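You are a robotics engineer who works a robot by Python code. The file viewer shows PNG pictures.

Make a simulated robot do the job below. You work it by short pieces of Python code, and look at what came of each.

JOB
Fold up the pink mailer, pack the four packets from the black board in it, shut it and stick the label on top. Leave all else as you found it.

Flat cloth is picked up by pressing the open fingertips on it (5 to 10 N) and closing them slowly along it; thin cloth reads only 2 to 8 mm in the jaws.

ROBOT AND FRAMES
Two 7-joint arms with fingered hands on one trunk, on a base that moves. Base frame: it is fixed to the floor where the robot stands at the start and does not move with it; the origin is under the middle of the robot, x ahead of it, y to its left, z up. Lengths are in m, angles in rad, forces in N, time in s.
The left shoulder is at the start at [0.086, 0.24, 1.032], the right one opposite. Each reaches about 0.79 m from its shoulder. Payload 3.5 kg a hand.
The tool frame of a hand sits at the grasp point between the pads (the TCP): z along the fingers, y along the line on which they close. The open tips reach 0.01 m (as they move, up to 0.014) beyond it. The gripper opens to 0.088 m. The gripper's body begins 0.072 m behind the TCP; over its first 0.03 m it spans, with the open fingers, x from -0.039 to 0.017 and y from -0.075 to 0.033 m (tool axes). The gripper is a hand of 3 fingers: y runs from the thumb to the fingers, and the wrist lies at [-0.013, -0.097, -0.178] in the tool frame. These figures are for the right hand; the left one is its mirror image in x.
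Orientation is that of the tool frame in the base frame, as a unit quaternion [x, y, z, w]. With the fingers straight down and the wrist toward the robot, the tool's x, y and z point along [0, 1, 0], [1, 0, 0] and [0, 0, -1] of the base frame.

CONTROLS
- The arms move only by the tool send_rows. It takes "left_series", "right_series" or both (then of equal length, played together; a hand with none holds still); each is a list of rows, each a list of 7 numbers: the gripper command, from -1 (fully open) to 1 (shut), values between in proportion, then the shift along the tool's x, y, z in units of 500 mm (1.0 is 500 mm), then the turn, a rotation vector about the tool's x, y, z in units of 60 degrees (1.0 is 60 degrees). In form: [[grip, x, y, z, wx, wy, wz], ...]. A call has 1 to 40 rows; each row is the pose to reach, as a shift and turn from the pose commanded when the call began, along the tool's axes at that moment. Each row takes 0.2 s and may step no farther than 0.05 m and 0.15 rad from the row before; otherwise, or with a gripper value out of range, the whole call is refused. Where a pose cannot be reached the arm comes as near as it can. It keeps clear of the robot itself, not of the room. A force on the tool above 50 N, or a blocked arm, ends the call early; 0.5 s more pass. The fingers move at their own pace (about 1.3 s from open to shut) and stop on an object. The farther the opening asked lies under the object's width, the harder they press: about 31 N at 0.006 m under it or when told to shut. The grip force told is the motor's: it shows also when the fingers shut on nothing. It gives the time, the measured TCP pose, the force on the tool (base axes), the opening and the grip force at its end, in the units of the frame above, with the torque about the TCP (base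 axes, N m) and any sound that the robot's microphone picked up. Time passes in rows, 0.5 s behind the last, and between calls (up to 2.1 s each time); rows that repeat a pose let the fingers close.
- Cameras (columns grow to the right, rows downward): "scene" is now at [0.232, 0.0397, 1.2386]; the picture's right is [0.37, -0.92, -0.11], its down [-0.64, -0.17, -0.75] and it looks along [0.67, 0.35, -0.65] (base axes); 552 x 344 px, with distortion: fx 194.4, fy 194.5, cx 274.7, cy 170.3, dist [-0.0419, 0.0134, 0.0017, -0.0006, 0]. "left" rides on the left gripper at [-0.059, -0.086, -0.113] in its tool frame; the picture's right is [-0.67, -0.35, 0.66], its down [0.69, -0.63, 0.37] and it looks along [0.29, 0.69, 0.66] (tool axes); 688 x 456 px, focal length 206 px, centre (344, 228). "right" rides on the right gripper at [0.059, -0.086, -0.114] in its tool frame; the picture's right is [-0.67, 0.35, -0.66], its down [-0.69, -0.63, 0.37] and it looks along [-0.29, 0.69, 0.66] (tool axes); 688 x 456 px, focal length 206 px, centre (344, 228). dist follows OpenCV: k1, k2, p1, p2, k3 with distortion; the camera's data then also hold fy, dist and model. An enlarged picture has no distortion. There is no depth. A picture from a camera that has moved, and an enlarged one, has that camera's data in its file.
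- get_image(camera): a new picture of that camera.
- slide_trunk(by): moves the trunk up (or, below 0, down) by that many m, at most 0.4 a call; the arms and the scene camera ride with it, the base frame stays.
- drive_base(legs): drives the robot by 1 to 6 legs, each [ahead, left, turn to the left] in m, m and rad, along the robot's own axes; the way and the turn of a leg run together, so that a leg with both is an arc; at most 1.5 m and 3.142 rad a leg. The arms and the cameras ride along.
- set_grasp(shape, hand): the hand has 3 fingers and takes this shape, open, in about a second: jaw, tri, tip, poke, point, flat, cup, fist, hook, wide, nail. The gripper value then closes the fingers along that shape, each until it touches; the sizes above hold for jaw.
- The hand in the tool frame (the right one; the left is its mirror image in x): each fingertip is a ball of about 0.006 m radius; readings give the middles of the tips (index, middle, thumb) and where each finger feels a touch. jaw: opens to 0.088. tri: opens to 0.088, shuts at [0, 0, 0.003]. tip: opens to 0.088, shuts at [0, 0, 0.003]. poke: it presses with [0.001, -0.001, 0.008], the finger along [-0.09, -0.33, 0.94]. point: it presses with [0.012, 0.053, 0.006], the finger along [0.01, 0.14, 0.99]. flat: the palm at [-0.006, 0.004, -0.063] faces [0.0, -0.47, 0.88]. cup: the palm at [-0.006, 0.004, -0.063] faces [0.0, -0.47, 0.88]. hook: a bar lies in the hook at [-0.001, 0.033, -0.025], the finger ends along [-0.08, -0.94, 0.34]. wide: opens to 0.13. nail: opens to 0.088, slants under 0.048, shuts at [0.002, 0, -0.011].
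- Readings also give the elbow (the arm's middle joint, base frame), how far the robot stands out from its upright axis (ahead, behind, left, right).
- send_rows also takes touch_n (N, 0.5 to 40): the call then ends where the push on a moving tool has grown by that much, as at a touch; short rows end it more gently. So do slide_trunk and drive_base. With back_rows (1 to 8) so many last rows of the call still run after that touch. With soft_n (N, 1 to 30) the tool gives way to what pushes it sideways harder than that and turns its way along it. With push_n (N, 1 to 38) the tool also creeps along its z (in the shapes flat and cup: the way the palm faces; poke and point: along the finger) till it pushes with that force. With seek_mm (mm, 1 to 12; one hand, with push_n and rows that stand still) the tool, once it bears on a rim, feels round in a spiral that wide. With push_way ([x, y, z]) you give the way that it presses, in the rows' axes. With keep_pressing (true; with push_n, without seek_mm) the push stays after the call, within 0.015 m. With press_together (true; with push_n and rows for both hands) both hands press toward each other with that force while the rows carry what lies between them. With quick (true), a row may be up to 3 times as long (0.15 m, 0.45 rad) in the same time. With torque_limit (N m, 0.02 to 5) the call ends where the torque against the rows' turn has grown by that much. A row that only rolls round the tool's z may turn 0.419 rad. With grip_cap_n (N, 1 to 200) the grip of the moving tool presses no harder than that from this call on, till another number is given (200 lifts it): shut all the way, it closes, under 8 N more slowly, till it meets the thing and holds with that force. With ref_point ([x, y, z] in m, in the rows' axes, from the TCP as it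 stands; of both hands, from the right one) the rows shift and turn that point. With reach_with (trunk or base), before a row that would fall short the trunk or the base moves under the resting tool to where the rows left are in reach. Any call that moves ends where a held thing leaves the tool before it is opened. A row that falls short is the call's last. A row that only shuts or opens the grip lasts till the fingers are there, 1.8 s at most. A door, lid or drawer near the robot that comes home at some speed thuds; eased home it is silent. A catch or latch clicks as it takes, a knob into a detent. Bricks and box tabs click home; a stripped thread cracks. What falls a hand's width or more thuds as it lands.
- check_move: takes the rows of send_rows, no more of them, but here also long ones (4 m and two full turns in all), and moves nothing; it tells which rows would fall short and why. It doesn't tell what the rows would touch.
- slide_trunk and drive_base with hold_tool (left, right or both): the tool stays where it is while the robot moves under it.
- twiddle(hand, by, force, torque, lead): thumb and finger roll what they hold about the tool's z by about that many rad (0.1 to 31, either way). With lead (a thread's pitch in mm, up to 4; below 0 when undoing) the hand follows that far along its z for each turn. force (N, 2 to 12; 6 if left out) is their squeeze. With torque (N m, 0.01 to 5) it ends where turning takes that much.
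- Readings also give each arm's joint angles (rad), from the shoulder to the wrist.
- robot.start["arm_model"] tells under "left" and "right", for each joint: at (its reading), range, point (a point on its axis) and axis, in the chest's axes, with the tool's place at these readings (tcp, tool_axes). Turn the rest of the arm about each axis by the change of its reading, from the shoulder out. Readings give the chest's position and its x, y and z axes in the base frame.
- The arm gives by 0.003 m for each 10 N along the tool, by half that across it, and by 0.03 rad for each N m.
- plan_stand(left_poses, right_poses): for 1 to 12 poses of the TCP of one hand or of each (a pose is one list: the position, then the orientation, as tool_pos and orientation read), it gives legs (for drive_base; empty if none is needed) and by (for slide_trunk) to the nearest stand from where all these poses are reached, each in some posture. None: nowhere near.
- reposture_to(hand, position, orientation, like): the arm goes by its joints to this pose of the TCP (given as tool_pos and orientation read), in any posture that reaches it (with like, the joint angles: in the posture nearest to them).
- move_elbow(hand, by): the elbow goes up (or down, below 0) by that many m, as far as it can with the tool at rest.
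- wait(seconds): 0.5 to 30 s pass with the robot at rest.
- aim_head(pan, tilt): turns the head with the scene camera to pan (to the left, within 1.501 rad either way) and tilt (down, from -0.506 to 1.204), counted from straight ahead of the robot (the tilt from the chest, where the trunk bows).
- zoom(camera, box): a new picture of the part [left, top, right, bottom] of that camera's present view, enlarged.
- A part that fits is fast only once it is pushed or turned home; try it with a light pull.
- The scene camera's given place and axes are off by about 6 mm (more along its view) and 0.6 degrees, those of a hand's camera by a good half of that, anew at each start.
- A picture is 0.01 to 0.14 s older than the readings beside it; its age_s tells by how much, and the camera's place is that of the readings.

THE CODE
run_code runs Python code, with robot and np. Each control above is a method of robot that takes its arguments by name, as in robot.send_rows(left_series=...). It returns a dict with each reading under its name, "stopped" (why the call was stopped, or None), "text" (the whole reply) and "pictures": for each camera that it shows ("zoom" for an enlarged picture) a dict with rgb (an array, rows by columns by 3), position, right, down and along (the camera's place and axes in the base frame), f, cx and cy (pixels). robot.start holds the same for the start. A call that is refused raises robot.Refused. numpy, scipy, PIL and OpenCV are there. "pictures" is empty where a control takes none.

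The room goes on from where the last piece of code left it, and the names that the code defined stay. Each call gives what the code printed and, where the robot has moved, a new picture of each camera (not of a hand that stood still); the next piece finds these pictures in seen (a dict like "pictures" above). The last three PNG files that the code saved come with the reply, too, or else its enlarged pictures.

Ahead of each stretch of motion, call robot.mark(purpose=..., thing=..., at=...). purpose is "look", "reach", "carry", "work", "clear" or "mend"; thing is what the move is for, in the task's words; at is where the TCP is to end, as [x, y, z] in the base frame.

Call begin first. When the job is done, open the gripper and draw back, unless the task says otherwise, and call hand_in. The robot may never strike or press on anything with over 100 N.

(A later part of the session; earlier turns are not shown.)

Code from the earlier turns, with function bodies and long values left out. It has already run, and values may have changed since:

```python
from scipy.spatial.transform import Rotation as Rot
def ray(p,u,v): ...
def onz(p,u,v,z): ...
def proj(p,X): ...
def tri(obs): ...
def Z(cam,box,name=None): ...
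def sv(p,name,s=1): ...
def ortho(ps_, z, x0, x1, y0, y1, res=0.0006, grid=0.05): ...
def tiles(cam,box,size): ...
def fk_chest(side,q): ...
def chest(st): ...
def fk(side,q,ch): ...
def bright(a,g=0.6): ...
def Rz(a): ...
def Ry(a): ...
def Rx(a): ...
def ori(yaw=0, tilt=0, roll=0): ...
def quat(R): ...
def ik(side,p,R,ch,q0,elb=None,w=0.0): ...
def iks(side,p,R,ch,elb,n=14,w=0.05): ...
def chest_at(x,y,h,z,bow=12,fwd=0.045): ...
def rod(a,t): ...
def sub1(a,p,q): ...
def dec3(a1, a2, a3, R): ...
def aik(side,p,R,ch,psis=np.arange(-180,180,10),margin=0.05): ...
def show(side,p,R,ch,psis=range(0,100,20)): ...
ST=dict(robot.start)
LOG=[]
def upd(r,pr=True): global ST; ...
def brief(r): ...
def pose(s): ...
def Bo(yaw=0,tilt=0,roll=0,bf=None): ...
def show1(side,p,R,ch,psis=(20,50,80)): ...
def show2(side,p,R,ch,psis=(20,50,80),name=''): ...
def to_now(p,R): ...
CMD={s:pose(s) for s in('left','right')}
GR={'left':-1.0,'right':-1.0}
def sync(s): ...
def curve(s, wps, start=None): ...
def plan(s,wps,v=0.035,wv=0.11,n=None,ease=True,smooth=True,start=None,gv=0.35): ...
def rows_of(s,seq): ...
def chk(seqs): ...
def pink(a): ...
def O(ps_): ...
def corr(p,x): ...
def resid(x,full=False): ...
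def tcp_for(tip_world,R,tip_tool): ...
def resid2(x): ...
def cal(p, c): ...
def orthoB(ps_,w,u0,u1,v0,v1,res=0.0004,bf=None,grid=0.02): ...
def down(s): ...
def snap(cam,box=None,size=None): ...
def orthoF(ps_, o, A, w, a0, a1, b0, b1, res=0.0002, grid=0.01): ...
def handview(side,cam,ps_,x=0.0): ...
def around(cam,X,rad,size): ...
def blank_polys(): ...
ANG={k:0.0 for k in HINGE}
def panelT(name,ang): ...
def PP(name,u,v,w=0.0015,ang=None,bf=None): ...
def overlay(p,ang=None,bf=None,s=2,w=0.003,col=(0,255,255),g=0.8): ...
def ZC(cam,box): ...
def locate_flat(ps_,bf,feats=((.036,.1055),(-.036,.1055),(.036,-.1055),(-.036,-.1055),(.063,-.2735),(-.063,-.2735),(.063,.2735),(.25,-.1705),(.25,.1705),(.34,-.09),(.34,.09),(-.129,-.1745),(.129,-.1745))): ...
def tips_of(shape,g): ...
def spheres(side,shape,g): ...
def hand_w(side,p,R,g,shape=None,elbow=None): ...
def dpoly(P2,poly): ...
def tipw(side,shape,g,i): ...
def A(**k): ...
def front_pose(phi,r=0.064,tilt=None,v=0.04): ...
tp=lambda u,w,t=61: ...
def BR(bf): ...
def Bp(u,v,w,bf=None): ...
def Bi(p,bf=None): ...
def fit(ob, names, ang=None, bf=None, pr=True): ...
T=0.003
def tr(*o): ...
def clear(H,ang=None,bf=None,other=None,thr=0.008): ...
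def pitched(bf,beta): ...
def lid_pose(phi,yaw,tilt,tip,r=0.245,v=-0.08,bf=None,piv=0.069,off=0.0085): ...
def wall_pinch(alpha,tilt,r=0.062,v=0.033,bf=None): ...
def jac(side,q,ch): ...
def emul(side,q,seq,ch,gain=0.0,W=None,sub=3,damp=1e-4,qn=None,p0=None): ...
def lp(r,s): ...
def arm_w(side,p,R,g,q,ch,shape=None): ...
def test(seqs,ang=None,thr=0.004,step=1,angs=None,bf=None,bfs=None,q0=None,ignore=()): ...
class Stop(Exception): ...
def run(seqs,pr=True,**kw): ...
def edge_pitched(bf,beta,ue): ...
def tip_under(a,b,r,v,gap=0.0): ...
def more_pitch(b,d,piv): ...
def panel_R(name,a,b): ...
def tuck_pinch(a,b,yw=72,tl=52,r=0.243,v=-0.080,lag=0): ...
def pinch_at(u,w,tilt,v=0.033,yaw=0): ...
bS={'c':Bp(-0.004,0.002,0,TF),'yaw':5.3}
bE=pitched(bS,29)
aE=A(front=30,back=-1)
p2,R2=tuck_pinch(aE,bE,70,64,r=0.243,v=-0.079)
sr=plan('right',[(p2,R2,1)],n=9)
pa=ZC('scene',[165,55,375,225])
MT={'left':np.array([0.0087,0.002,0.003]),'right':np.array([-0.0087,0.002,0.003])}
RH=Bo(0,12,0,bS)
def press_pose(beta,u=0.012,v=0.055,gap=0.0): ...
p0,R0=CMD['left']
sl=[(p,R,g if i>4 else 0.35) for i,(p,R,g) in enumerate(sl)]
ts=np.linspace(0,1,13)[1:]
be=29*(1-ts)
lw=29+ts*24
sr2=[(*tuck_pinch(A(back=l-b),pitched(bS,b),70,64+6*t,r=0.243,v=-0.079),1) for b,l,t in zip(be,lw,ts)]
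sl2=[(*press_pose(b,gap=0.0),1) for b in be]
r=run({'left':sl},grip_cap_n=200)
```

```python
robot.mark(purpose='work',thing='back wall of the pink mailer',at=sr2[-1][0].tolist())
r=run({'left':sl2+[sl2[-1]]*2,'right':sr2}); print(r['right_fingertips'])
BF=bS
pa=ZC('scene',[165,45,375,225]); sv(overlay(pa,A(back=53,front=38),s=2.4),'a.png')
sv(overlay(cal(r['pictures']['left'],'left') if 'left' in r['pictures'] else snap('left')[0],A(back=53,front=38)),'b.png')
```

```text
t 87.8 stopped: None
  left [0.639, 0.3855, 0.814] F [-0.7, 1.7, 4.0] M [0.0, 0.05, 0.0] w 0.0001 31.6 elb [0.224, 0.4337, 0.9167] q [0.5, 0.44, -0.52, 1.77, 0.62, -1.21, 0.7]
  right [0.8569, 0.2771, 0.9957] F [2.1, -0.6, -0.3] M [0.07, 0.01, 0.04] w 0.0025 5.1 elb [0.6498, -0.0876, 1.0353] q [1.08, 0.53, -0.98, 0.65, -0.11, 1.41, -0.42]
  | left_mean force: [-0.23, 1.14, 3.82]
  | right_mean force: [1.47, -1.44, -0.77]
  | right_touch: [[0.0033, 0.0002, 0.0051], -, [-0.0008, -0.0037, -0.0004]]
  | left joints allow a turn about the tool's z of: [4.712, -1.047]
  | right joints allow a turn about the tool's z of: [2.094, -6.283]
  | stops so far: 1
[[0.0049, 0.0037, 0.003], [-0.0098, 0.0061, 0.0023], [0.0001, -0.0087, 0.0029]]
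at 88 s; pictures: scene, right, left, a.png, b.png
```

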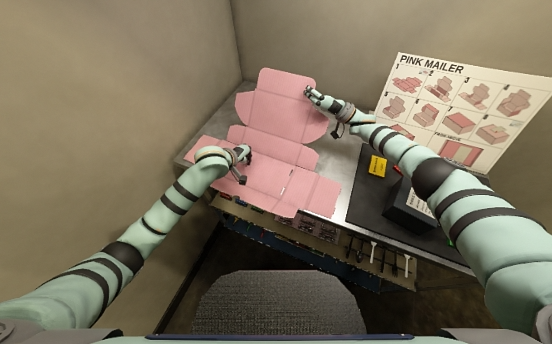

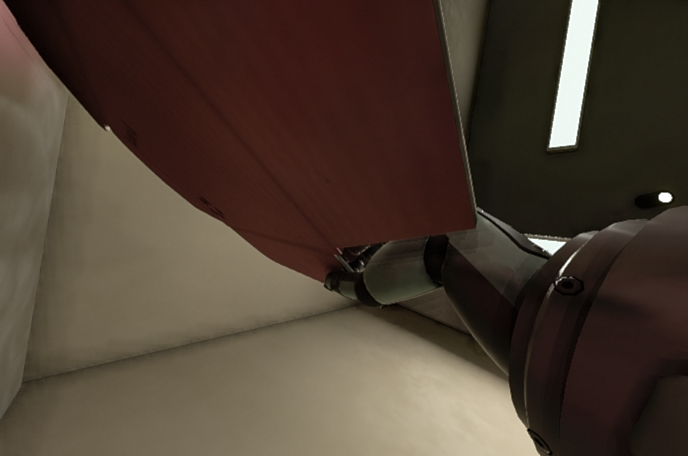

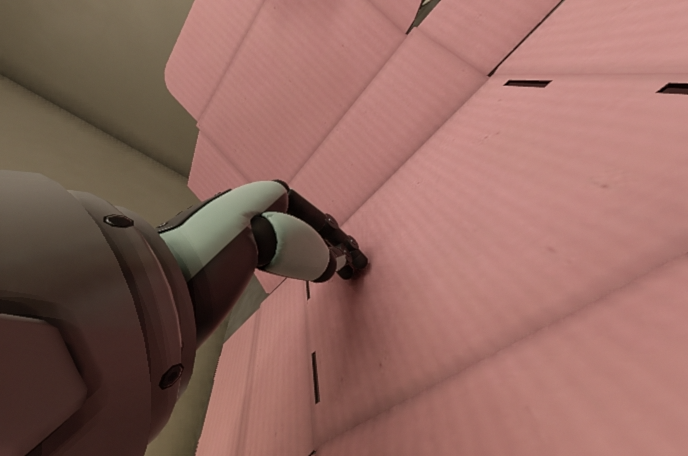

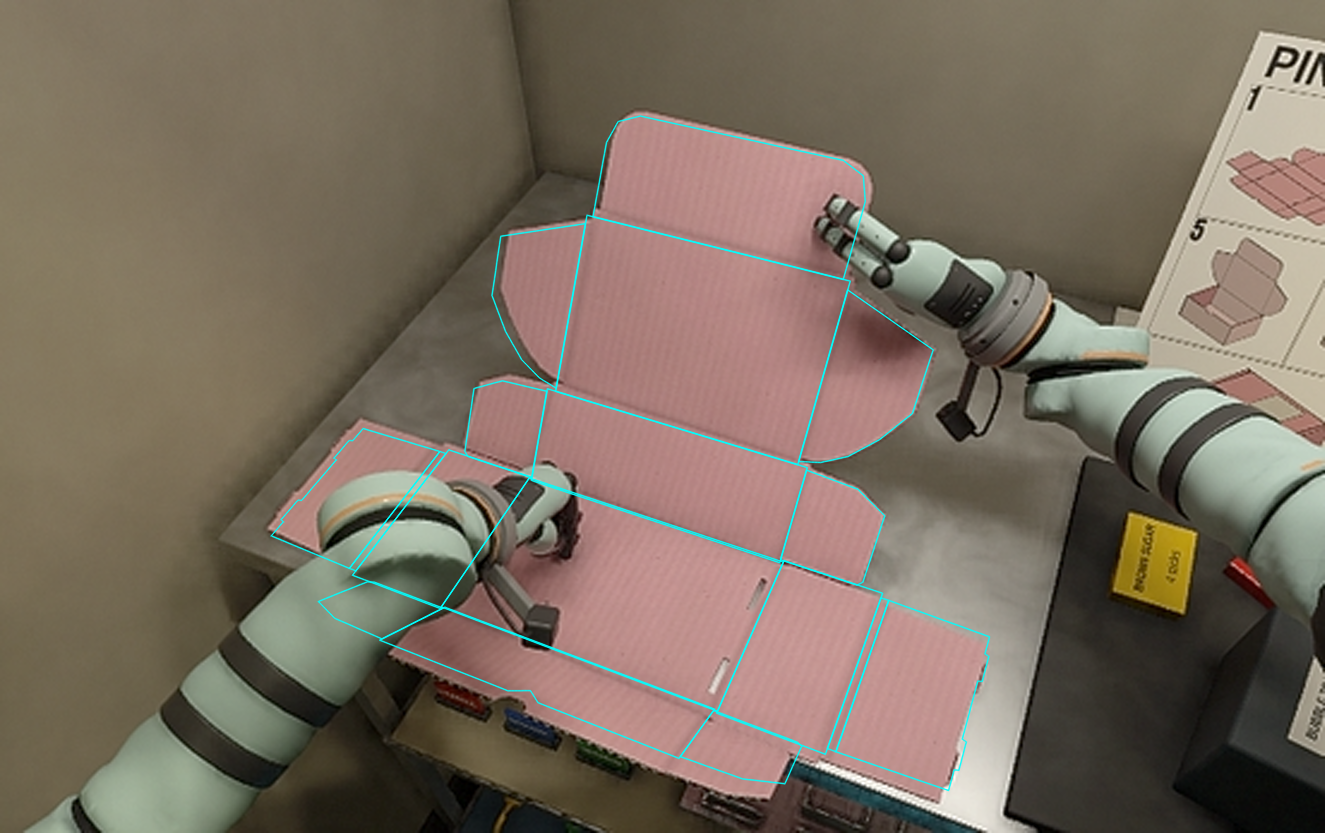

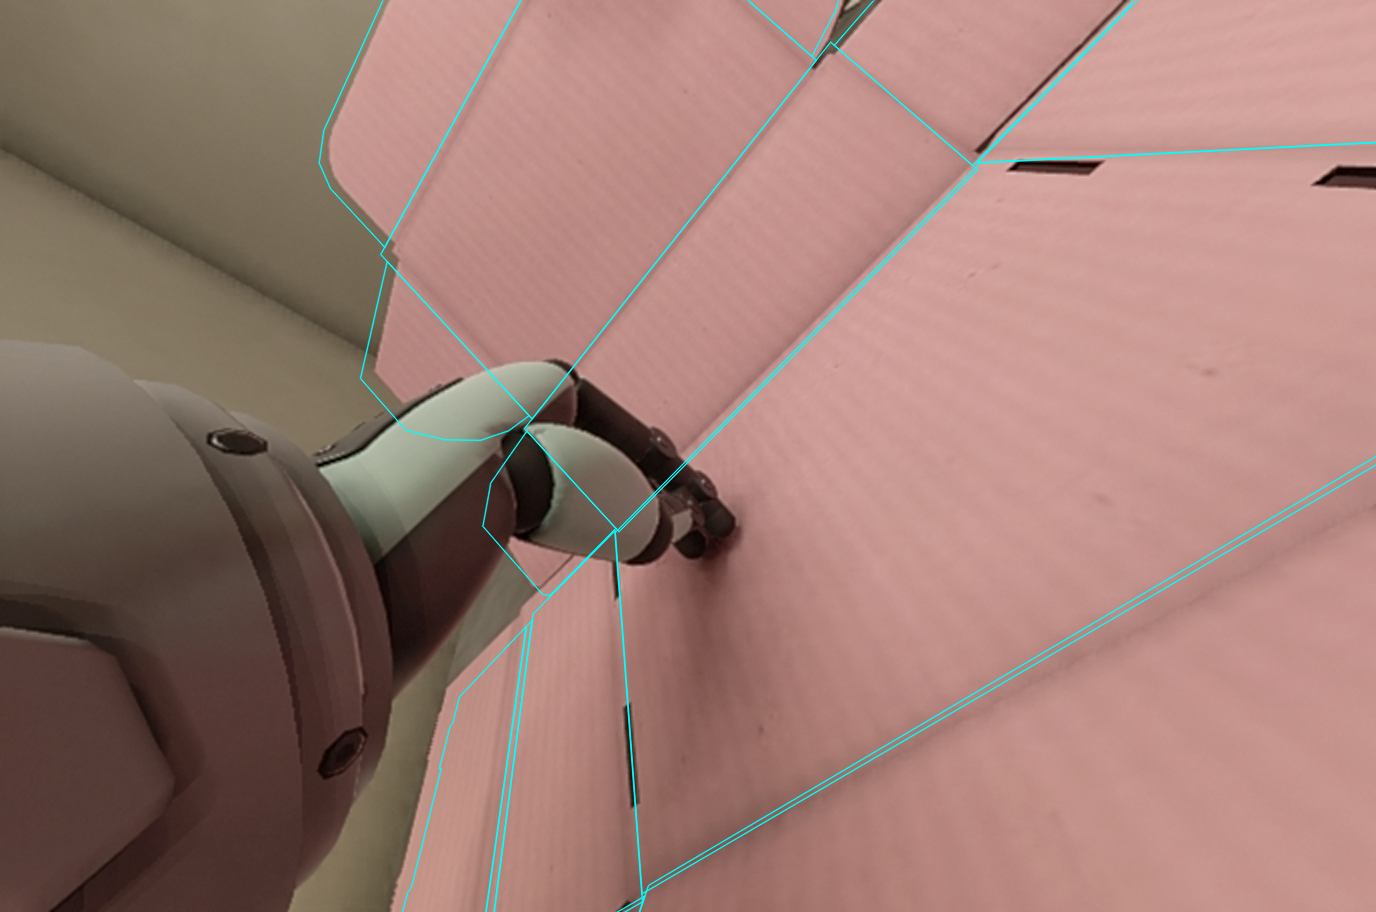

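```python
BF={'c':bS['c']+[0.0005,0,0],'yaw':4.7}; ANG.update(front=26,back=50)
Rl=Bo(-5,22); Xh=Bp(-0.015,0.206,0.009); plh=tcp_for(Xh,Rl,MT['left'])
p0,R0=CMD['left']
sl=plan('left',[(p0+[-0.003,0.015,0.022],R0,1),(plh+[0,-0.02,0.028],Rl,1),(plh+[0,0,0.006],Rl,1)],v=0.03)
sr=plan('right',[(*tuck_pinch(A(back=f),BF,70,70,r=0.243,v=-0.079),1) for f in(46,38)],n=5)
Q=test({'left':sl,'right':sr},A(back=40),thr=0.006,ignore=('2-tuck',))
phis=np.linspace(38,168,27)[1:]
def lidp(f): return tuck_pinch(A(back=f),BF,np.interp(f,[38,90,170],[70,78,80]),np.interp(f,[38,90,170],[70,72,66]),r=0.243,v=-0.079,lag=np.interp(f,[38,110,170],[0,0,12]))
sw=[(*lidp(f),1) for f in phis]
Q2=test({'right':sw,'left':[(plh,Rl,1)]*len(sw)},angs=[A(back=f) for f in phis],thr=0.008,ignore=('2-tuck','2-inL','2-strip','2-table','2-outL'),q0={s:Q[s][-1] for s in Q})
```

```text
near: {'r:wrist-card': (3, 4), 'r:thumb1-dustR': (6, 4), 'l:thumb2-outL': (5, 7), 'l:thumb2-stripL': (3, 7), 'l:thumb2-inL': (3, 7), 'l:thumb2-table': (6, 7)}
  left n 8 end q [ 0.44  0.83 -0.46  1.6   1.1  -0.6   0.07] elbow [0.16 0.51 0.97] limit margin 0.7 j 4 max dq 0.14 elb zmin 0.92
  right n 5 end q [ 1.14  0.38 -0.96  0.25 -0.19  1.57 -0.22] elbow [ 0.64 -0.04  1.04] limit margin 0.0 j 4 max dq 0.39 elb zmin 1.03
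near: {'r:thumb1-dustR': (7, 0), 'r:wrist-card': (8, 0), 'r:forearm-dustR': (-14, 2), 'r:thumb1-earFR': (5, 25)}
  right n 26 end q [-1.15  2.57  0.5   2.51 -1.01 -1.59 -0.03] elbow [ 0.63 -0.23  1.28] limit margin 0.0 j 1 max dq 3.41 elb zmin 1.04
  left n 26 end q [ 0.45  0.82 -0.47  1.57  1.12 -0.57  0.03] elbow [0.16 0.51 0.97] limit margin 0.94 j 4 max dq 0.0 elb zmin 0.97
at 88 s; pictures: none, as the robot has not moved
```

```python
ch=chest(ST)
for yw,tl in((58,66),(62,64),(62,70),(66,62)):
    p_,R_=tuck_pinch(A(back=39),BF,yw,tl,r=0.243,v=-0.079);q=emul('right',ST['right_joint angles'],plan('right',[(p_,R_)]),ch,sub=3,p0=pose('right')[0])[-1]
    print(yw,tl,q.round(2),clear(arm_w('right',p_,R_,0.9,q,ch),A(back=39),thr=0.01))
```

```text
58 66 [ 1.07  0.35 -0.88  0.37  0.04  1.38 -0.37] {'thumb1-lid': 5, 'thumb2-lid': 4, 'index2-tuck': 0, 'middle2-tuck': 0, 'thumb1-tuck': 7, 'thumb2-tuck': -1, 'thumb1-dustR': -4, 'thumb2-dustR': 7, 'palm-dustR': -7, 'flange-dustR': 1}
62 64 [ 1.05  0.42 -0.91  0.49  0.05  1.26 -0.29] {'thumb1-lid': 7, 'thumb2-lid': 6, 'index2-tuck': 0, 'middle2-tuck': 0, 'thumb1-tuck': 9, 'thumb2-tuck': -2, 'thumb1-dustR': 1, 'thumb2-dustR': 9, 'palm-dustR': 1, 'flange-dustR': 7}
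62 70 [ 1.    0.48 -0.84  0.63 -0.03  1.31 -0.32] {'thumb1-lid': 8, 'thumb2-lid': 8, 'index2-tuck': 0, 'middle2-tuck': 0, 'thumb1-tuck': 10, 'thumb2-tuck': 0, 'thumb1-dustR': -4, 'palm-dustR': -2, 'flange-dustR': 8}
66 62 [ 1.06  0.48 -0.94  0.56  0.04  1.19 -0.21] {'thumb1-lid': 9, 'thumb2-lid': 8, 'index2-tuck': 0, 'middle2-tuck': 0, 'thumb1-tuck': 10, 'thumb2-tuck': -2, 'thumb1-dustR': 6, 'palm-dustR': 10}
at 88 s; pictures: none, as the robot has not moved
```

```python
def lidp(f): return tuck_pinch(A(back=f),BF,np.interp(f,[40,70,95,170],[66,72,78,80]),np.interp(f,[40,70,95,170],[62,69,72,68]),r=0.243,v=-0.079,lag=np.interp(f,[38,110,170],[0,0,12]))
sr=plan('right',[(*lidp(f),1) for f in(46,40)],n=5)
Q=test({'left':sl,'right':sr},A(back=41),thr=0.006,ignore=('2-tuck',))
phis=np.linspace(40,168,27)[1:]
sw=[(*lidp(f),1) for f in phis]
Q2=test({'right':sw,'left':[(plh,Rl,1)]*len(sw)},angs=[A(back=f) for f in phis],thr=0.008,ignore=('2-tuck','2-inL','2-strip','2-table','2-outL'),q0={s:Q[s][-1] for s in Q})
```

```text
near: {'r:thumb1-dustR': (5, 4), 'l:thumb2-outL': (5, 7), 'l:thumb2-stripL': (3, 7), 'l:thumb2-inL': (3, 7), 'l:thumb2-table': (6, 7)}
  left n 8 end q [ 0.44  0.83 -0.46  1.6   1.1  -0.6   0.07] elbow [0.16 0.51 0.97] limit margin 0.7 j 4 max dq 0.14 elb zmin 0.92
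  right n 5 end q [ 1.05  0.49 -0.94  0.61  0.05  1.17 -0.22] elbow [ 0.64 -0.08  1.02] limit margin 0.57 j 4 max dq 0.11 elb zmin 1.02
near: {'r:thumb1-dustR': (7, 0), 'r:thumb1-earFR': (5, 25)}
  right n 26 end q [ 0.51  0.71 -1.23  1.93 -0.88  0.15 -1.36] elbow [ 0.56 -0.23  0.94] limit margin 0.42 j 4 max dq 0.12 elb zmin 0.94
  left n 26 end q [ 0.45  0.82 -0.47  1.57  1.12 -0.57  0.03] elbow [0.16 0.51 0.97] limit margin 0.94 j 4 max dq 0.0 elb zmin 0.97
at 88 s; pictures: none, as the robot has not moved
```

```python
robot.mark(purpose='reach',thing='left side flap of the pink mailer (hold it down)',at=plh.tolist())
sl_=[CMD['left']+(1,)]*2+sl
r=run({'left':sl_,'right':sr},False)
robot.mark(purpose='work',thing='left side flap of the pink mailer (hold it down)',at=plh.tolist())
r=run({'left':plan('left',[(plh+[0,0,0.001],Rl,1)],v=0.003,ease=False)+[(plh+[0,0,0.001],Rl,1)]*4},push_n=20,push_way=down('left'),keep_pressing=True)
print(r['left_fingertips'])
pa=ZC('scene',[155,45,375,225]); sv(overlay(pa,A(back=40),s=2.4),'a.png')
```

```text
t 91.6 stopped: None
  left [0.6008, 0.5332, 0.8108] F [1.2, -0.5, 19.4] M [-0.17, 0.01, 0.0] w 0.0001 30.9 elb [0.1536, 0.5159, 0.9699] q [0.44, 0.82, -0.47, 1.58, 1.09, -0.56, 0.06]
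  right [0.8941, 0.277, 0.9581] F [-3.2, 1.0, -1.4] M [0.04, 0.01, 0.02] w 0.0037 5.0 elb [0.6438, -0.0738, 1.0221] q [1.06, 0.48, -0.94, 0.57, 0.03, 1.18, -0.22]
  | left_mean force: [0.3, -0.79, 16.73]
  | left_still pressing with: 20
  | left_touch: [[-0.0069, -0.0022, 0.0034], -, -]
  | right_mean force: [-2.24, 1.86, -2.7]
  | right_touch: [[0.005, 0.0009, 0.0047], -, [0.0012, -0.0035, 0.0009]]
  | left joints allow a turn about the tool's z of: [0.175, -1.571]
  | stops so far: 1
[[-0.0047, -0.003, 0.0003], [0.0106, -0.0025, 0.0007], [0.0009, 0.0077, -0.0035]]
at 92 s; pictures: scene, right, left, a.png
```

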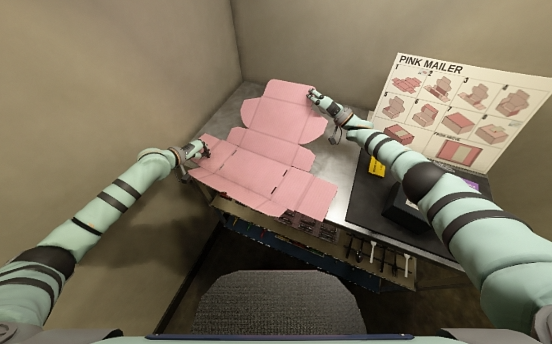

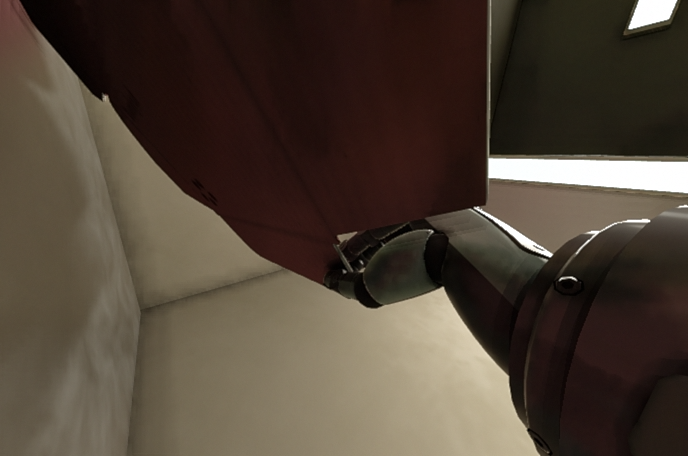

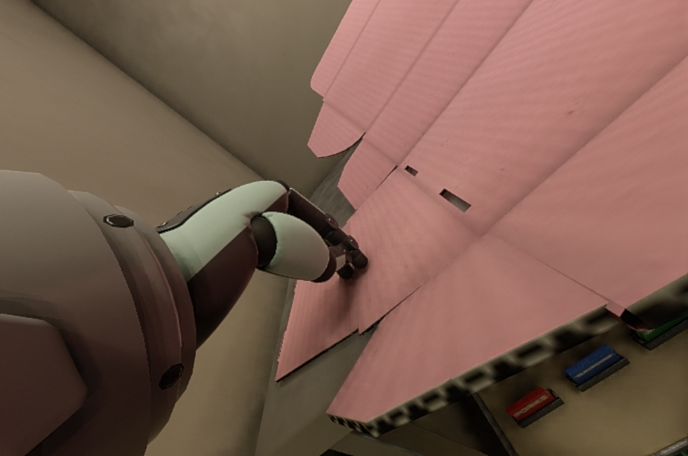

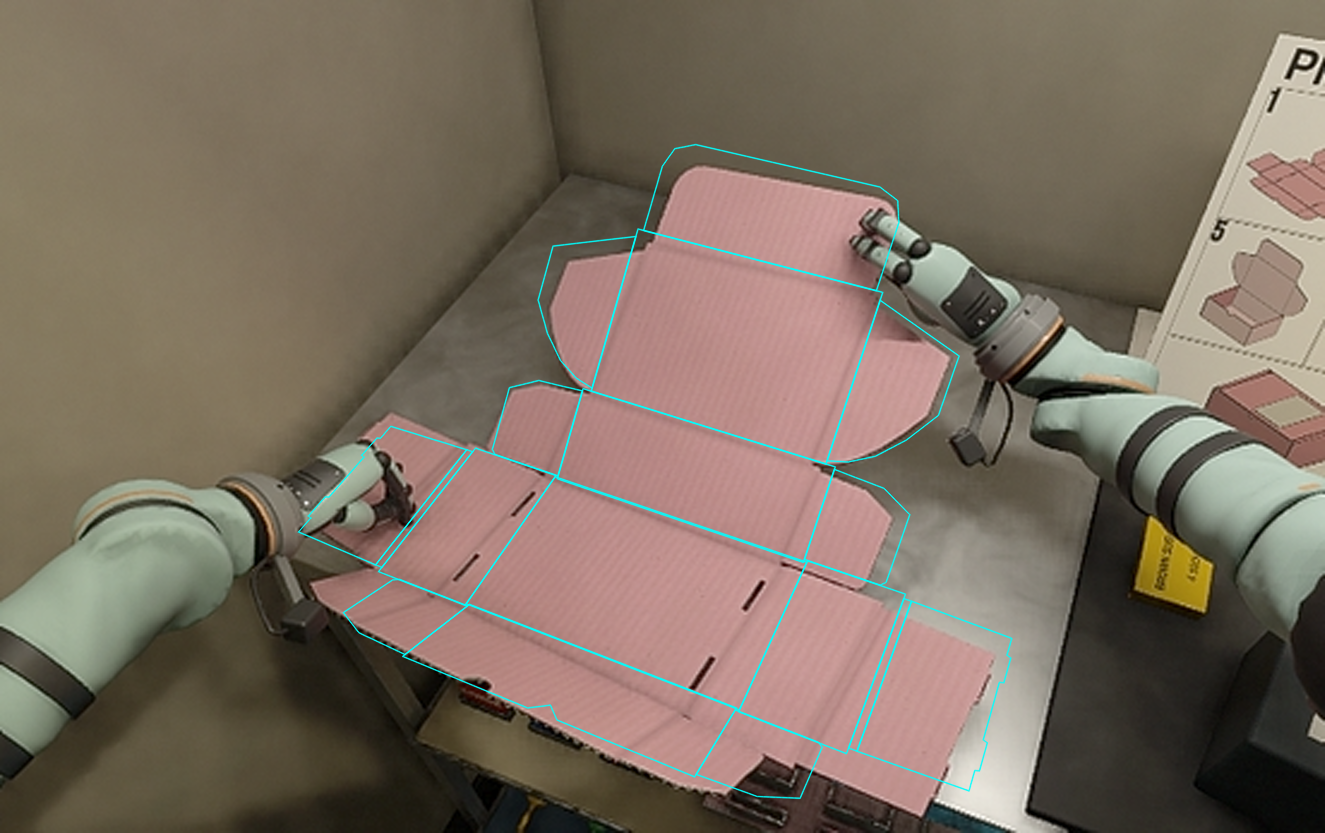

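```python
sv(pa,'a.png',2.4); pb=snap('left')[0]; sv(pb,'b.png',2)
```

```text
at 92 s; pictures: a.png, b.png
```

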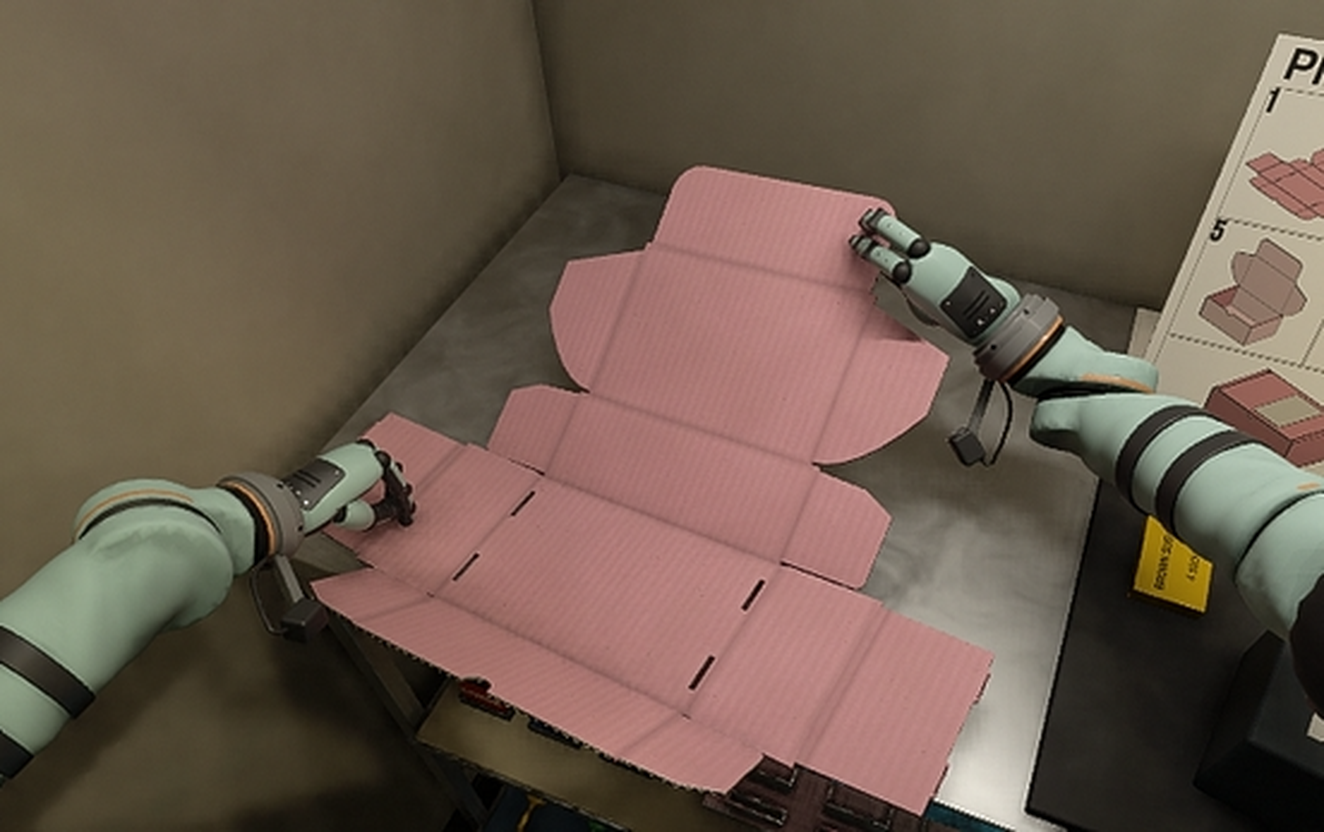

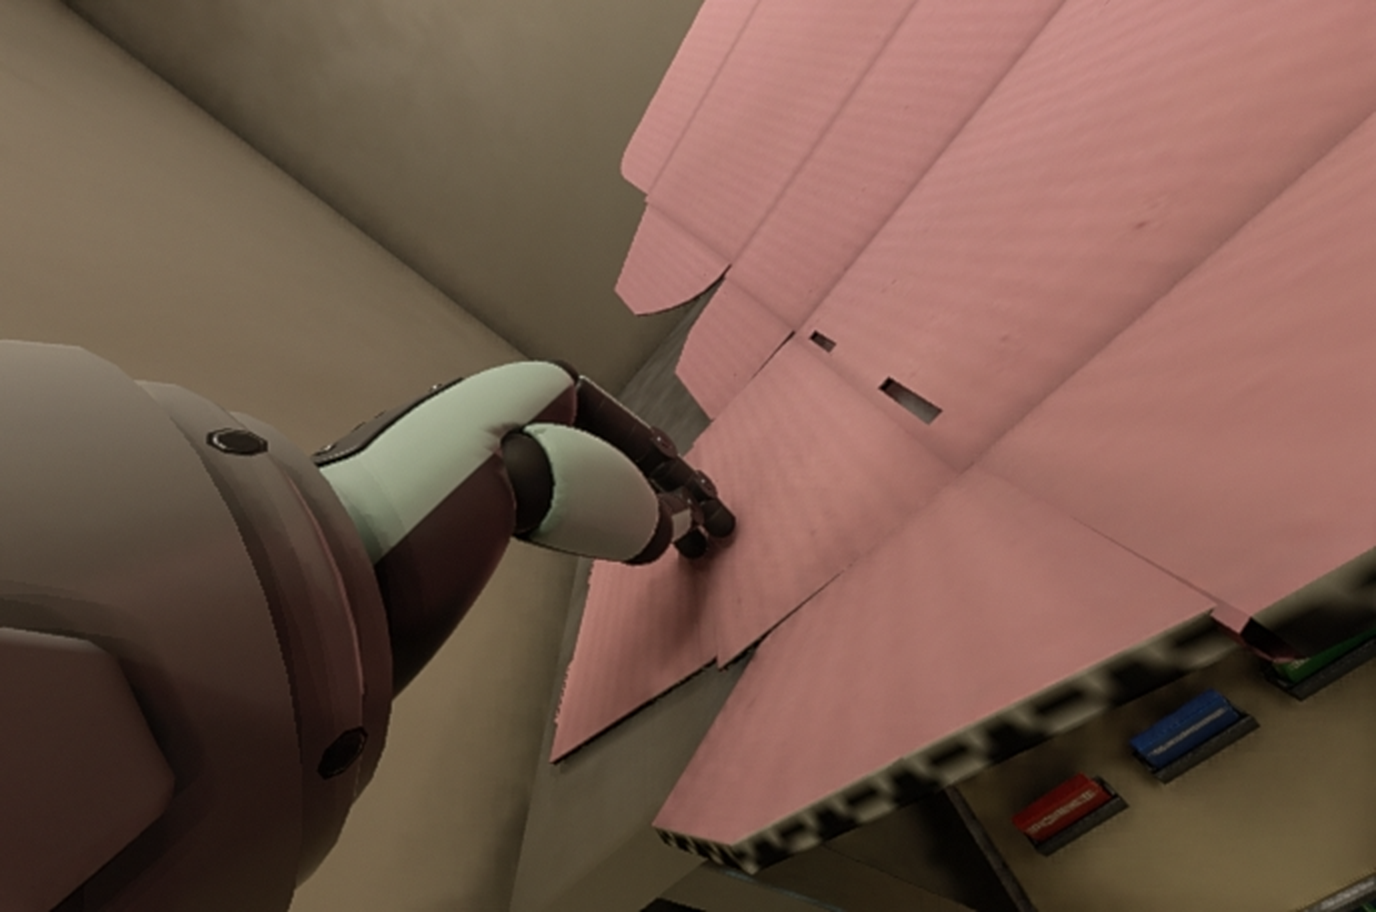

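```python
ob=[(pa,2.4,'inL',.0635,.2735,T,388,413),(pa,2.4,'outL',.0705,.191,T,469,444),(pa,2.4,'inR',.0635,-.2735,T,994,655),(pa,2.4,'inR',-.0635,-.2735,T,923,813),(pa,2.4,'outR',.0705,-.191,T,884,602),
(pa,2.4,'earBL',.129,.1745,T,511,390),(pa,2.4,'dustL',.25,.1705,T,568,262),(pa,2.4,'lid',.28,.102,T,647,243),(pa,2.4,'dustR',.25,-.1705,T,949,356),(pa,2.4,'base',-.069,-.1095,T,686,716),(pa,2.4,'base',-.069,.1095,T,432,595),(pa,2.4,'base',.069,.1095,T,545,472),(pa,2.4,'base',.069,-.1095,T,781,563),(pa,2.4,'earFL',-.129,.1745,T,311,583),(pa,2.4,'lid',.1465,-.102,T,813,463),
(pb,2,'inL',-.0635,.2735,T,550,762),(pb,2,'outL',-.0705,.191,T,720,668),(pb,2,'base',-.036,.1055,T,911,399),(pb,2,'base',.036,.1055,T,822,341),(pb,2,'earFL',-.129,.1745,T,653,825),(pb,2,'dustL',.25,.1705,T,615,289),(pb,2,'lid',.1465,.102,T,729,266),(pb,2,'earBL',.129,.1745,T,676,371)]
aT,bT=fit(ob,['x','y','z','yaw','pitch','roll','front','back','lid','outL','stripL','outR'],A(back=35))
X=pose('right')[0]+pose('right')[1]@[0,0,.003]; R_,t_=panelT('tuck',aT); print('right pinch on tuck',(Bi(X,bT)-t_)@R_)
for k,u,v in(('base',-.069,.112),('base',.069,.112),('base',-.069,-.112),('base',.069,-.112),('inL',-.06,.27),('inL',.06,.27),('inR',.06,-.27)): print(k,u,v,Bi(PP(k,u,v,0,aT,bT)))
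```

```text
{'front': 36.2, 'back': 27.5, 'lid': 4.0, 'outL': 2.3, 'stripL': 6.0, 'outR': -2.2} {'c': array([0.617, 0.353, 0.817]), 'yaw': np.float64(-1.3711), 'pitch': np.float64(-0.0438), 'roll': np.float64(-6.3422)} res mm [1.9 0.6 0.6 1.3 0.9 0.7 0.6 1.8 1.7 4.2 4.2 2.6 1.7 0.8 3.  0.8 1.6 4.7 3.3 1.1 1.3 2.3 1.2]
right pinch on tuck [ 0.318 -0.082  0.008]
base -0.069 0.112 [-0.074  0.135  0.005]
base 0.069 0.112 [0.064 0.12  0.005]
base -0.069 -0.112 [-0.097 -0.086  0.029]
base 0.069 -0.112 [ 0.04  -0.101  0.03 ]
inL -0.06 0.27 [-0.048  0.291  0.002]
inL 0.06 0.27 [0.071 0.278 0.002]
inR 0.06 -0.27 [ 0.014 -0.257  0.041]
at 92 s; pictures: none, as the robot has not moved
```

```python
BF={'c':np.array([0.617,0.3515,0.8]),'yaw':-1.4}; ANG.update(front=30)
q=Bi(X); print(q,np.hypot(q[0]-.069,q[2]),np.degrees(np.arctan2(q[2],q[0]-.069)))
def lidp(f,r=0.2475): return tuck_pinch(A(back=f),BF,np.interp(f,[40,70,95,170],[72,76,80,80]),np.interp(f,[40,70,95,170],[62,69,72,68]),r=r,v=-0.082,lag=np.interp(f,[38,110,170],[0,0,12]))
phis=np.linspace(40,105,14)
sw=[(*lidp(f,np.interp(f,[40,55],[0.255,0.2475])),1) for f in phis]
print(np.linalg.norm(sw[0][0]-CMD['right'][0]),Rot.from_matrix(sw[0][1]@CMD['right'][1].T).magnitude())
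Q=test({'right':sw},angs=[A(back=f) for f in phis],thr=0.008,ignore=('2-tuck',))
for f in(120,140,150,160,168): print(f,{k:v for k,v in clear(hand_w('left',*pose('left'),1),A(back=f),thr=0.012).items() if '2-' not in k},{k:v for k,v in clear(hand_w('right',*lidp(f),1),A(back=f),thr=0.008).items() if '2-tuck' not in k})
```

```text
[ 0.28  -0.065  0.158] 0.2636753259648485 36.735917138519696
0.02499832390398312 0.07221846764697143
near: {}
  right n 14 end q [ 0.85  0.93 -0.97  2.   -0.28  0.32 -0.64] elbow [ 0.64 -0.22  1.04] limit margin 0.51 j 4 max dq 0.1 elb zmin 1.02
120 {} {}
140 {'index1-dustL': -1, 'palm-dustL': -4} {}
150 {'thumb1-dustL': -4, 'palm-dustL': -6, 'flange-dustL': 12} {}
160 {'cam-lid': 5, 'cam-tuck': -3, 'thumb1-dustL': -7, 'cam-dustL': 11} {}
168 {'thumb1-dustL': 1} {}
at 92 s; pictures: none, as the robot has not moved
```

```python
sw=plan('right',[(*lidp(f),1) for f in(42,52,65,78,92,105)],v=0.018,wv=0.08)
robot.mark(purpose='work',thing='back wall of the pink mailer',at=lidp(168)[0].tolist())
r=run({'right':sw+[sw[-1]]*2})
pa=ZC('scene',[155,55,375,235]); sv(overlay(pa,A(back=100,lid=7),s=2.4),'a.png')
pb=snap('left')[0]; sv(overlay(pb,A(back=100,lid=7)),'b.png')
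```

```text
t 95.9 stopped: None
  left [0.5979, 0.5324, 0.8101] F [-0.1, -2.4, 18.8] M [-0.18, 0.05, 0.0] w 0.0001 31.2 elb [0.1567, 0.5125, 0.9705] q [0.44, 0.82, -0.47, 1.58, 1.09, -0.56, 0.06]
  right [0.6188, 0.2664, 1.0414] F [0.2, 1.1, 2.1] M [0.01, 0.02, 0.03] w 0.0037 5.1 elb [0.6449, -0.222, 1.0431] q [0.86, 0.93, -0.98, 2.0, -0.25, 0.32, -0.66]
  | left_mean force: [0.03, -2.82, 19.73]
  | left_still pressing with: 20
  | left_touch: [[-0.0071, -0.002, 0.0011], -, -]
  | right_mean force: [-0.18, 1.91, 2.01]
  | right_touch: [[0.0052, -0.0008, 0.0043], -, [-0.0025, -0.0037, 0.0011]]
  | right joints allow a turn about the tool's z of: [4.014, -5.061]
  | stops so far: 1
at 96 s; pictures: scene, right, a.png, b.png
```

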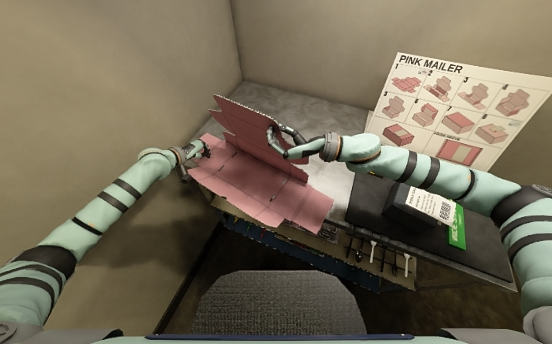

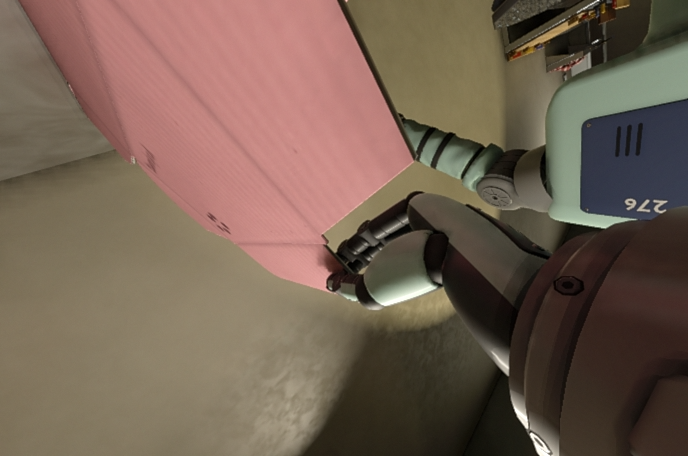

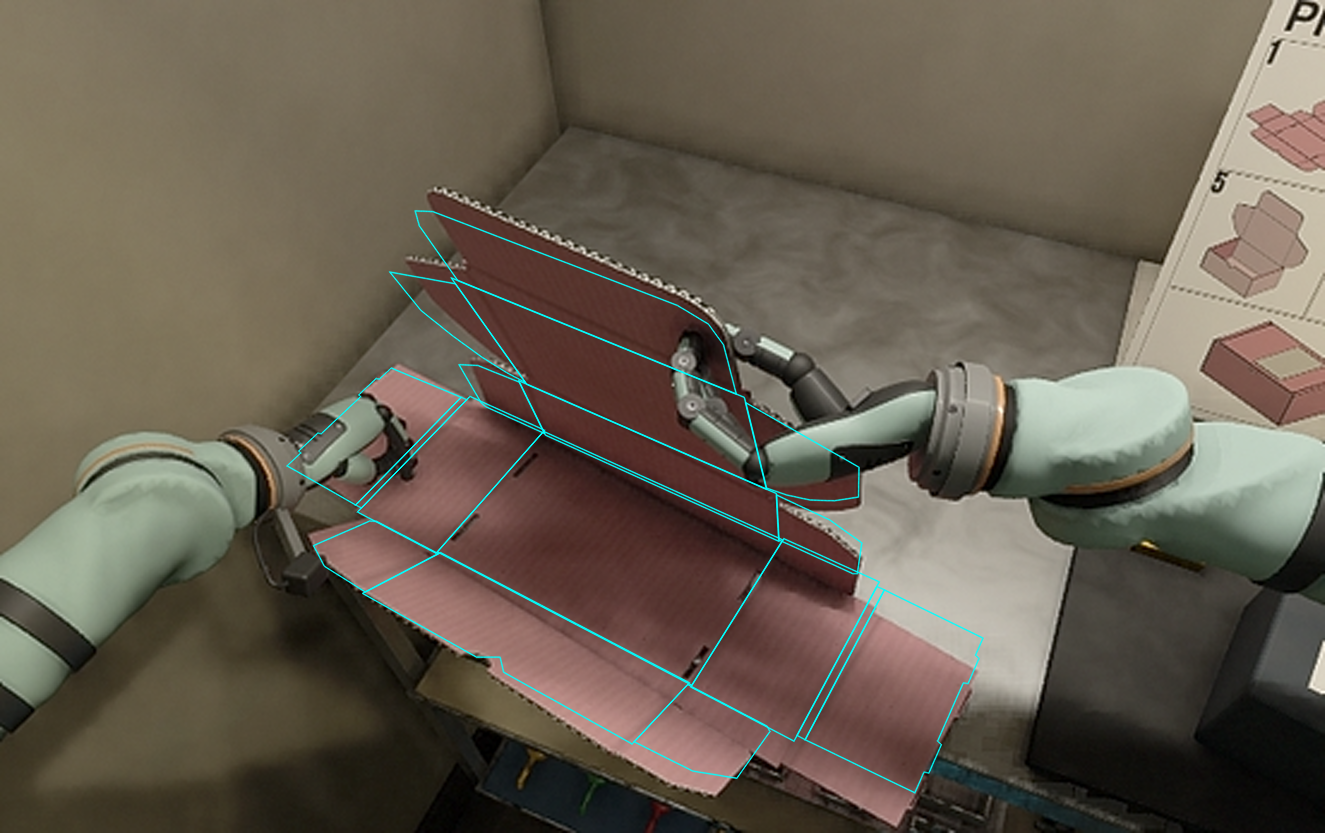

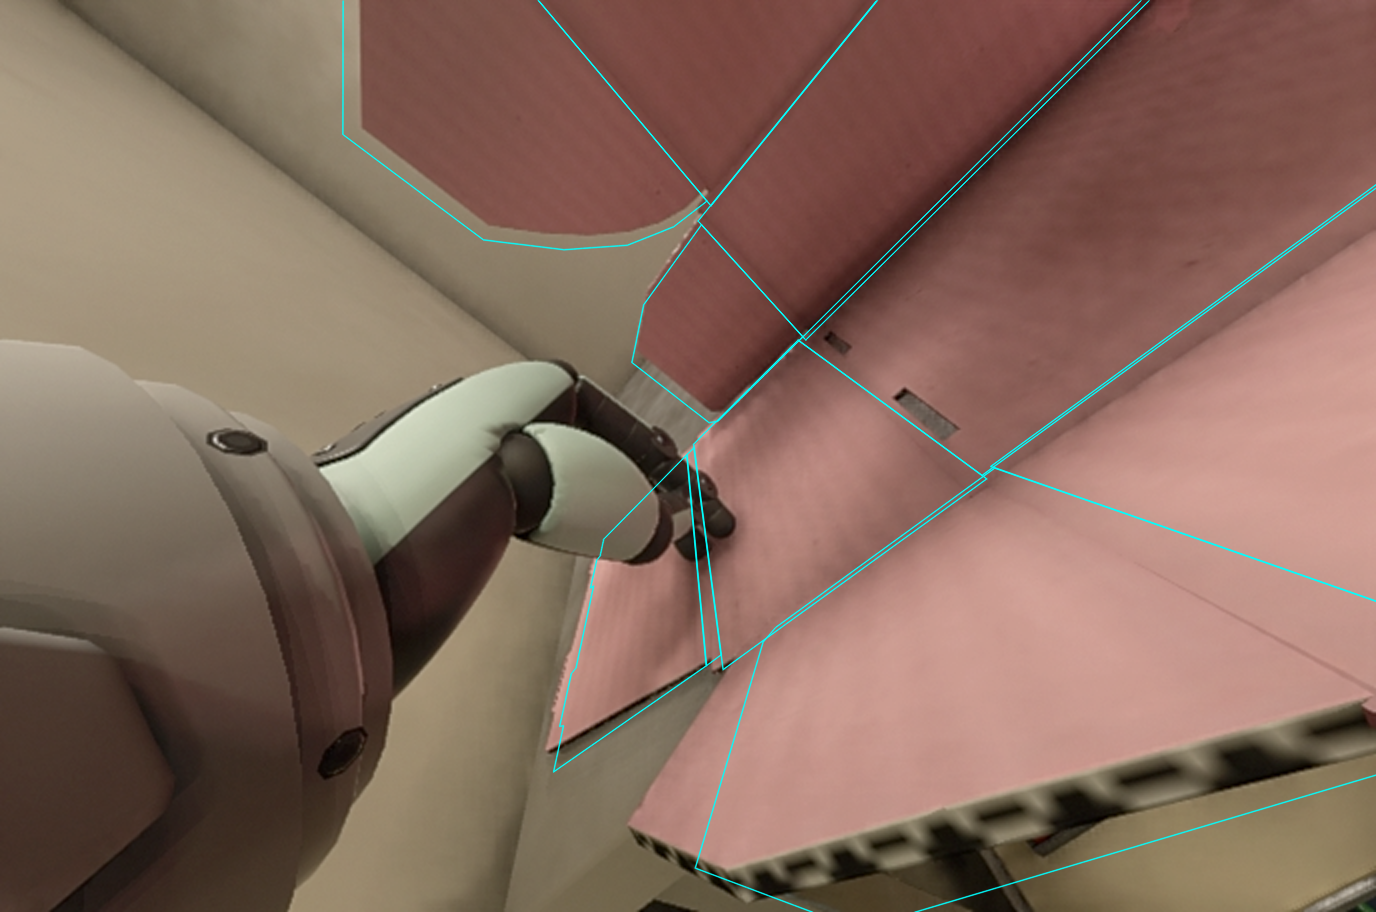

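```python
ob=[(pa,2.4,'inL',.0635,.2735,T,398,364),(pa,2.4,'inR',.0635,-.2735,T,979,670),(pa,2.4,'inR',-.0635,-.2735,T,902,827),(pa,2.4,'base',.036,.1055,T,525,464),(pa,2.4,'base',-.036,.1055,T,466,526),(pa,2.4,'base',-.036,-.1055,T,696,664),
(pa,2.4,'dustL',.25,.1705,.0015,407,260),(pa,2.4,'earFL',-.129,.1745,T,308,538),(pa,2.4,'earFR',-.129,-.1745,T,720,795),
(pb,2,'inL',-.0635,.2735,T,546,750),(pb,2,'outL',-.0705,.191,T,714,670),(pb,2,'base',-.036,.1055,T,926,415),(pb,2,'base',.036,.1055,T,838,343),(pb,2,'earFL',-.129,.1745,T,629,822),(pb,2,'dustL',.205,.1705,T,487,224),(pb,2,'lid',.1465,.102,T,706,196),(pb,2,'earBL',.129,.1745,T,637,354)]
aT,bT=fit(ob,['x','y','yaw','front','back','lid','stripL'],A(back=100))
X=pose('right')[0]+pose('right')[1]@[0,0,.003]; R_,t_=panelT('tuck',aT); print('right pinch on tuck',(Bi(X,bT)-t_)@R_)
BF=bT;ANG.update(front=aT['front'],stripL=aT['stripL'])
q=Bi(X); print(q,np.hypot(q[0]-.069,q[2]),np.degrees(np.arctan2(q[2],q[0]-.069))); print('left tip',Bi(pose('left')[0]))
for roll in(0,-8,-14):
  Rr=rod(BR(BF)[:,0],np.radians(roll))@pose('left')[1]
  for f in(140,150,160,168): print(roll,f,{k:v for k,v in clear(hand_w('left',pose('left')[0],Rr,1),A(back=f-4,lid=6),thr=0.008).items() if '2-' not in k})
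```

```text
{'front': 37.1, 'back': 98.8, 'lid': 2.4, 'stripL': 2.3} {'c': array([0.607, 0.35 , 0.8  ]), 'yaw': np.float64(-4.671)} res mm [0.9 2.3 5.1 1.9 1.2 2.8 2.1 3.8 3.2 1.3 0.6 2.4 1.8 1.2 2.5 5.9 0.3]
right pinch on tuck [ 0.315 -0.08   0.007]
[ 0.019 -0.08   0.242] 0.24715026534253218 101.57590330507345
left tip [-0.024  0.181  0.01 ]
0 140 {'index1-dustL': -1, 'palm-dustL': -2}
0 150 {'index1-dustL': 7, 'thumb1-dustL': 0, 'palm-dustL': -10}
0 160 {'cam-lid': 2, 'cam-tuck': -11, 'thumb1-dustL': -11, 'cam-dustL': 8}
0 168 {'thumb1-dustL': -4}
-8 140 {'index1-dustL': 6, 'palm-dustL': 4}
-8 150 {'thumb1-dustL': 1, 'palm-dustL': 1}
-8 160 {'cam-tuck': 2, 'thumb1-dustL': -5}
-8 168 {'thumb1-dustL': -1}
-14 140 {'wrist-wall': 10}
-14 150 {'thumb1-dustL': 5, 'wrist-wall': 10}
-14 160 {'thumb1-dustL': -1, 'wrist-wall': 10}
-14 168 {'thumb1-dustL': 1, 'wrist-wall': 10}
at 96 s; pictures: none, as the robot has not moved
```

```python
sync('left'); p0,R0=CMD['left']; Rr=rod(BR(BF)[:,0],np.radians(-11))@R0
cpt=np.array([-0.006,-0.002,0.001]); p1=p0+R0@cpt-Rr@cpt
sl=plan('left',[(p1,Rr,1)],n=5)
def lidp(f,r=0.2465): return tuck_pinch(A(back=f),BF,np.interp(f,[95,170],[83,82]),np.interp(f,[95,170],[72,68]),r=r,v=-0.080,lag=np.interp(f,[110,170],[0,12]))
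phis=np.linspace(101.6,170,17)[1:]
sw=[(*lidp(f),1) for f in phis]
Q=test({'left':sl},A(back=100),thr=0.006,ignore=('2-',))
Q=test({'right':sw},angs=[A(back=f) for f in phis],thr=0.008,ignore=('2-tuck',)); chk({'right':sw})
```

```text
near: {'l:wrist-wall': (17, 4)}
  left n 5 end q [ 0.49  0.87 -0.53  1.48  1.49 -0.54 -0.11] elbow [0.16 0.52 0.99] limit margin 0.94 j 4 max dq 0.11 elb zmin 0.98
near: {'r:forearm-dispenser': (8, 13)}
  right n 16 end q [ 0.68  0.53 -1.57  1.94 -0.82 -0.52 -1.04] elbow [ 0.58 -0.16  0.94] limit margin 0.26 j 4 max dq 0.08 elb zmin 0.94
check: 16 every row is in reach
right fingertips at the last pose, as now bent (base frame): [[0.43, 0.288, 0.84], [0.417, 0.287, 0.843], [0.429, 0.281, 0.853]]
at 96 s; pictures: scene
```

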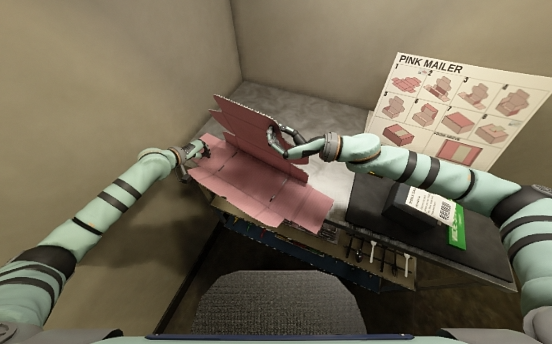

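```python
for i in(25,26): 
    r_=LOG[i]; print('when it leant:',clear(arm_w('right',*lp(r_,'right'),-1,np.array(r_['right_joint angles']),chest(r_),'point'),thr=-1))
for yw,tl,lg in((82,58,12),(76,62,12),(88,60,12),(82,62,25)):
    def lidp(f,r=0.2465): return tuck_pinch(A(back=f),BF,np.interp(f,[100,170],[83,yw]),np.interp(f,[100,170],[72,tl]),r=r,v=-0.080,lag=np.interp(f,[105,170],[0,lg]))
    sw=[(*lidp(f),1) for f in phis]; print(yw,tl,lg)
    Q=test({'right':sw},angs=[A(back=f) for f in phis],thr=0.008,ignore=('2-tuck',))
```

```text
when it leant: {'forearm-dispenser': -14, 'forearm-label': -15}
when it leant: {'forearm-dispenser': -14, 'forearm-label': -15}
82 58 12
near: {'r:forearm-dispenser': (10, 9)}
  right n 16 end q [ 0.36  0.45 -1.31  1.82 -1.54 -0.29 -0.73] elbow [ 0.49 -0.19  0.89] limit margin 0.26 j 4 max dq 0.27 elb zmin 0.89
76 62 12
near: {'r:forearm-dispenser': (11, 9)}
  right n 16 end q [ 0.23  0.41 -1.09  1.82 -1.26  0.14 -1.31] elbow [ 0.46 -0.21  0.88] limit margin 0.29 j 4 max dq 0.16 elb zmin 0.88
88 60 12
near: {'r:forearm-dispenser': (11, 10)}
  right n 16 end q [ 0.57  0.46 -1.55  1.88 -1.   -0.66 -0.89] elbow [ 0.54 -0.16  0.91] limit margin 0.24 j 4 max dq 0.11 elb zmin 0.91
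82 62 25
near: {'r:forearm-dispenser': (10, 9)}
  right n 16 end q [ 0.24  0.41 -1.16  1.86 -1.26 -0.05 -0.99] elbow [ 0.46 -0.2   0.88] limit margin 0.27 j 4 max dq 0.2 elb zmin 0.88
at 96 s; pictures: none, as the robot has not moved
```

```python
def lidp(f,r=0.2465): return tuck_pinch(A(back=f),BF,np.interp(f,[95,170],[83,82]),np.interp(f,[95,170],[72,68]),r=r,v=-0.080,lag=np.interp(f,[110,170],[0,12]))
sw=plan('right',[(*lidp(f),1) for f in np.linspace(101.6,170,9)[1:]],v=0.018,wv=0.08)
robot.mark(purpose='work',thing='left side flap of the pink mailer (hold it down)',at=p1.tolist())
r=run({'left':sl},False,push_n=20,push_way=down('left'),keep_pressing=True)
robot.mark(purpose='work',thing='back wall of the pink mailer',at=sw[-1][0].tolist())
r=run({'right':sw+[sw[-1]]*2})
pa=ZC('scene',[150,115,360,275]); sv(overlay(pa,A(back=168,lid=3),s=2.4),'a.png')
pb=snap('left')[0]; sv(overlay(pb,A(back=168,lid=3)),'b.png')
```

```text
t 101.4 stopped: None
  left [0.6003, 0.5343, 0.8102] F [-0.2, -6.3, 21.6] M [0.17, 0.16, 0.05] w 0.0001 31.3 elb [0.1675, 0.5241, 0.9873] q [0.5, 0.88, -0.54, 1.49, 1.48, -0.52, -0.1]
  right [0.4266, 0.2833, 0.8448] F [4.6, 4.2, 1.5] M [-0.16, -0.11, 0.07] w 0.0035 5.2 elb [0.5681, -0.1629, 0.9328] q [0.64, 0.53, -1.52, 1.94, -0.8, -0.46, -1.13]
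  | left_mean force: [-1.03, -6.41, 21.1]
  | left_still pressing with: 20
  | left_touch: [-, [0.0104, -0.0032, -0.0003], -]
  | right_mean force: [5.45, 4.04, 2.11]
  | right_touch: [[0.0036, -0.0032, 0.0035], [-0.0118, 0.0059, 0.0096], [0.0031, -0.0119, -0.0066]]
  | right joints allow a turn about the tool's z of: [2.618, -1.396]
  | stops so far: 1
at 101 s; pictures: scene, right, left, a.png, b.png
```

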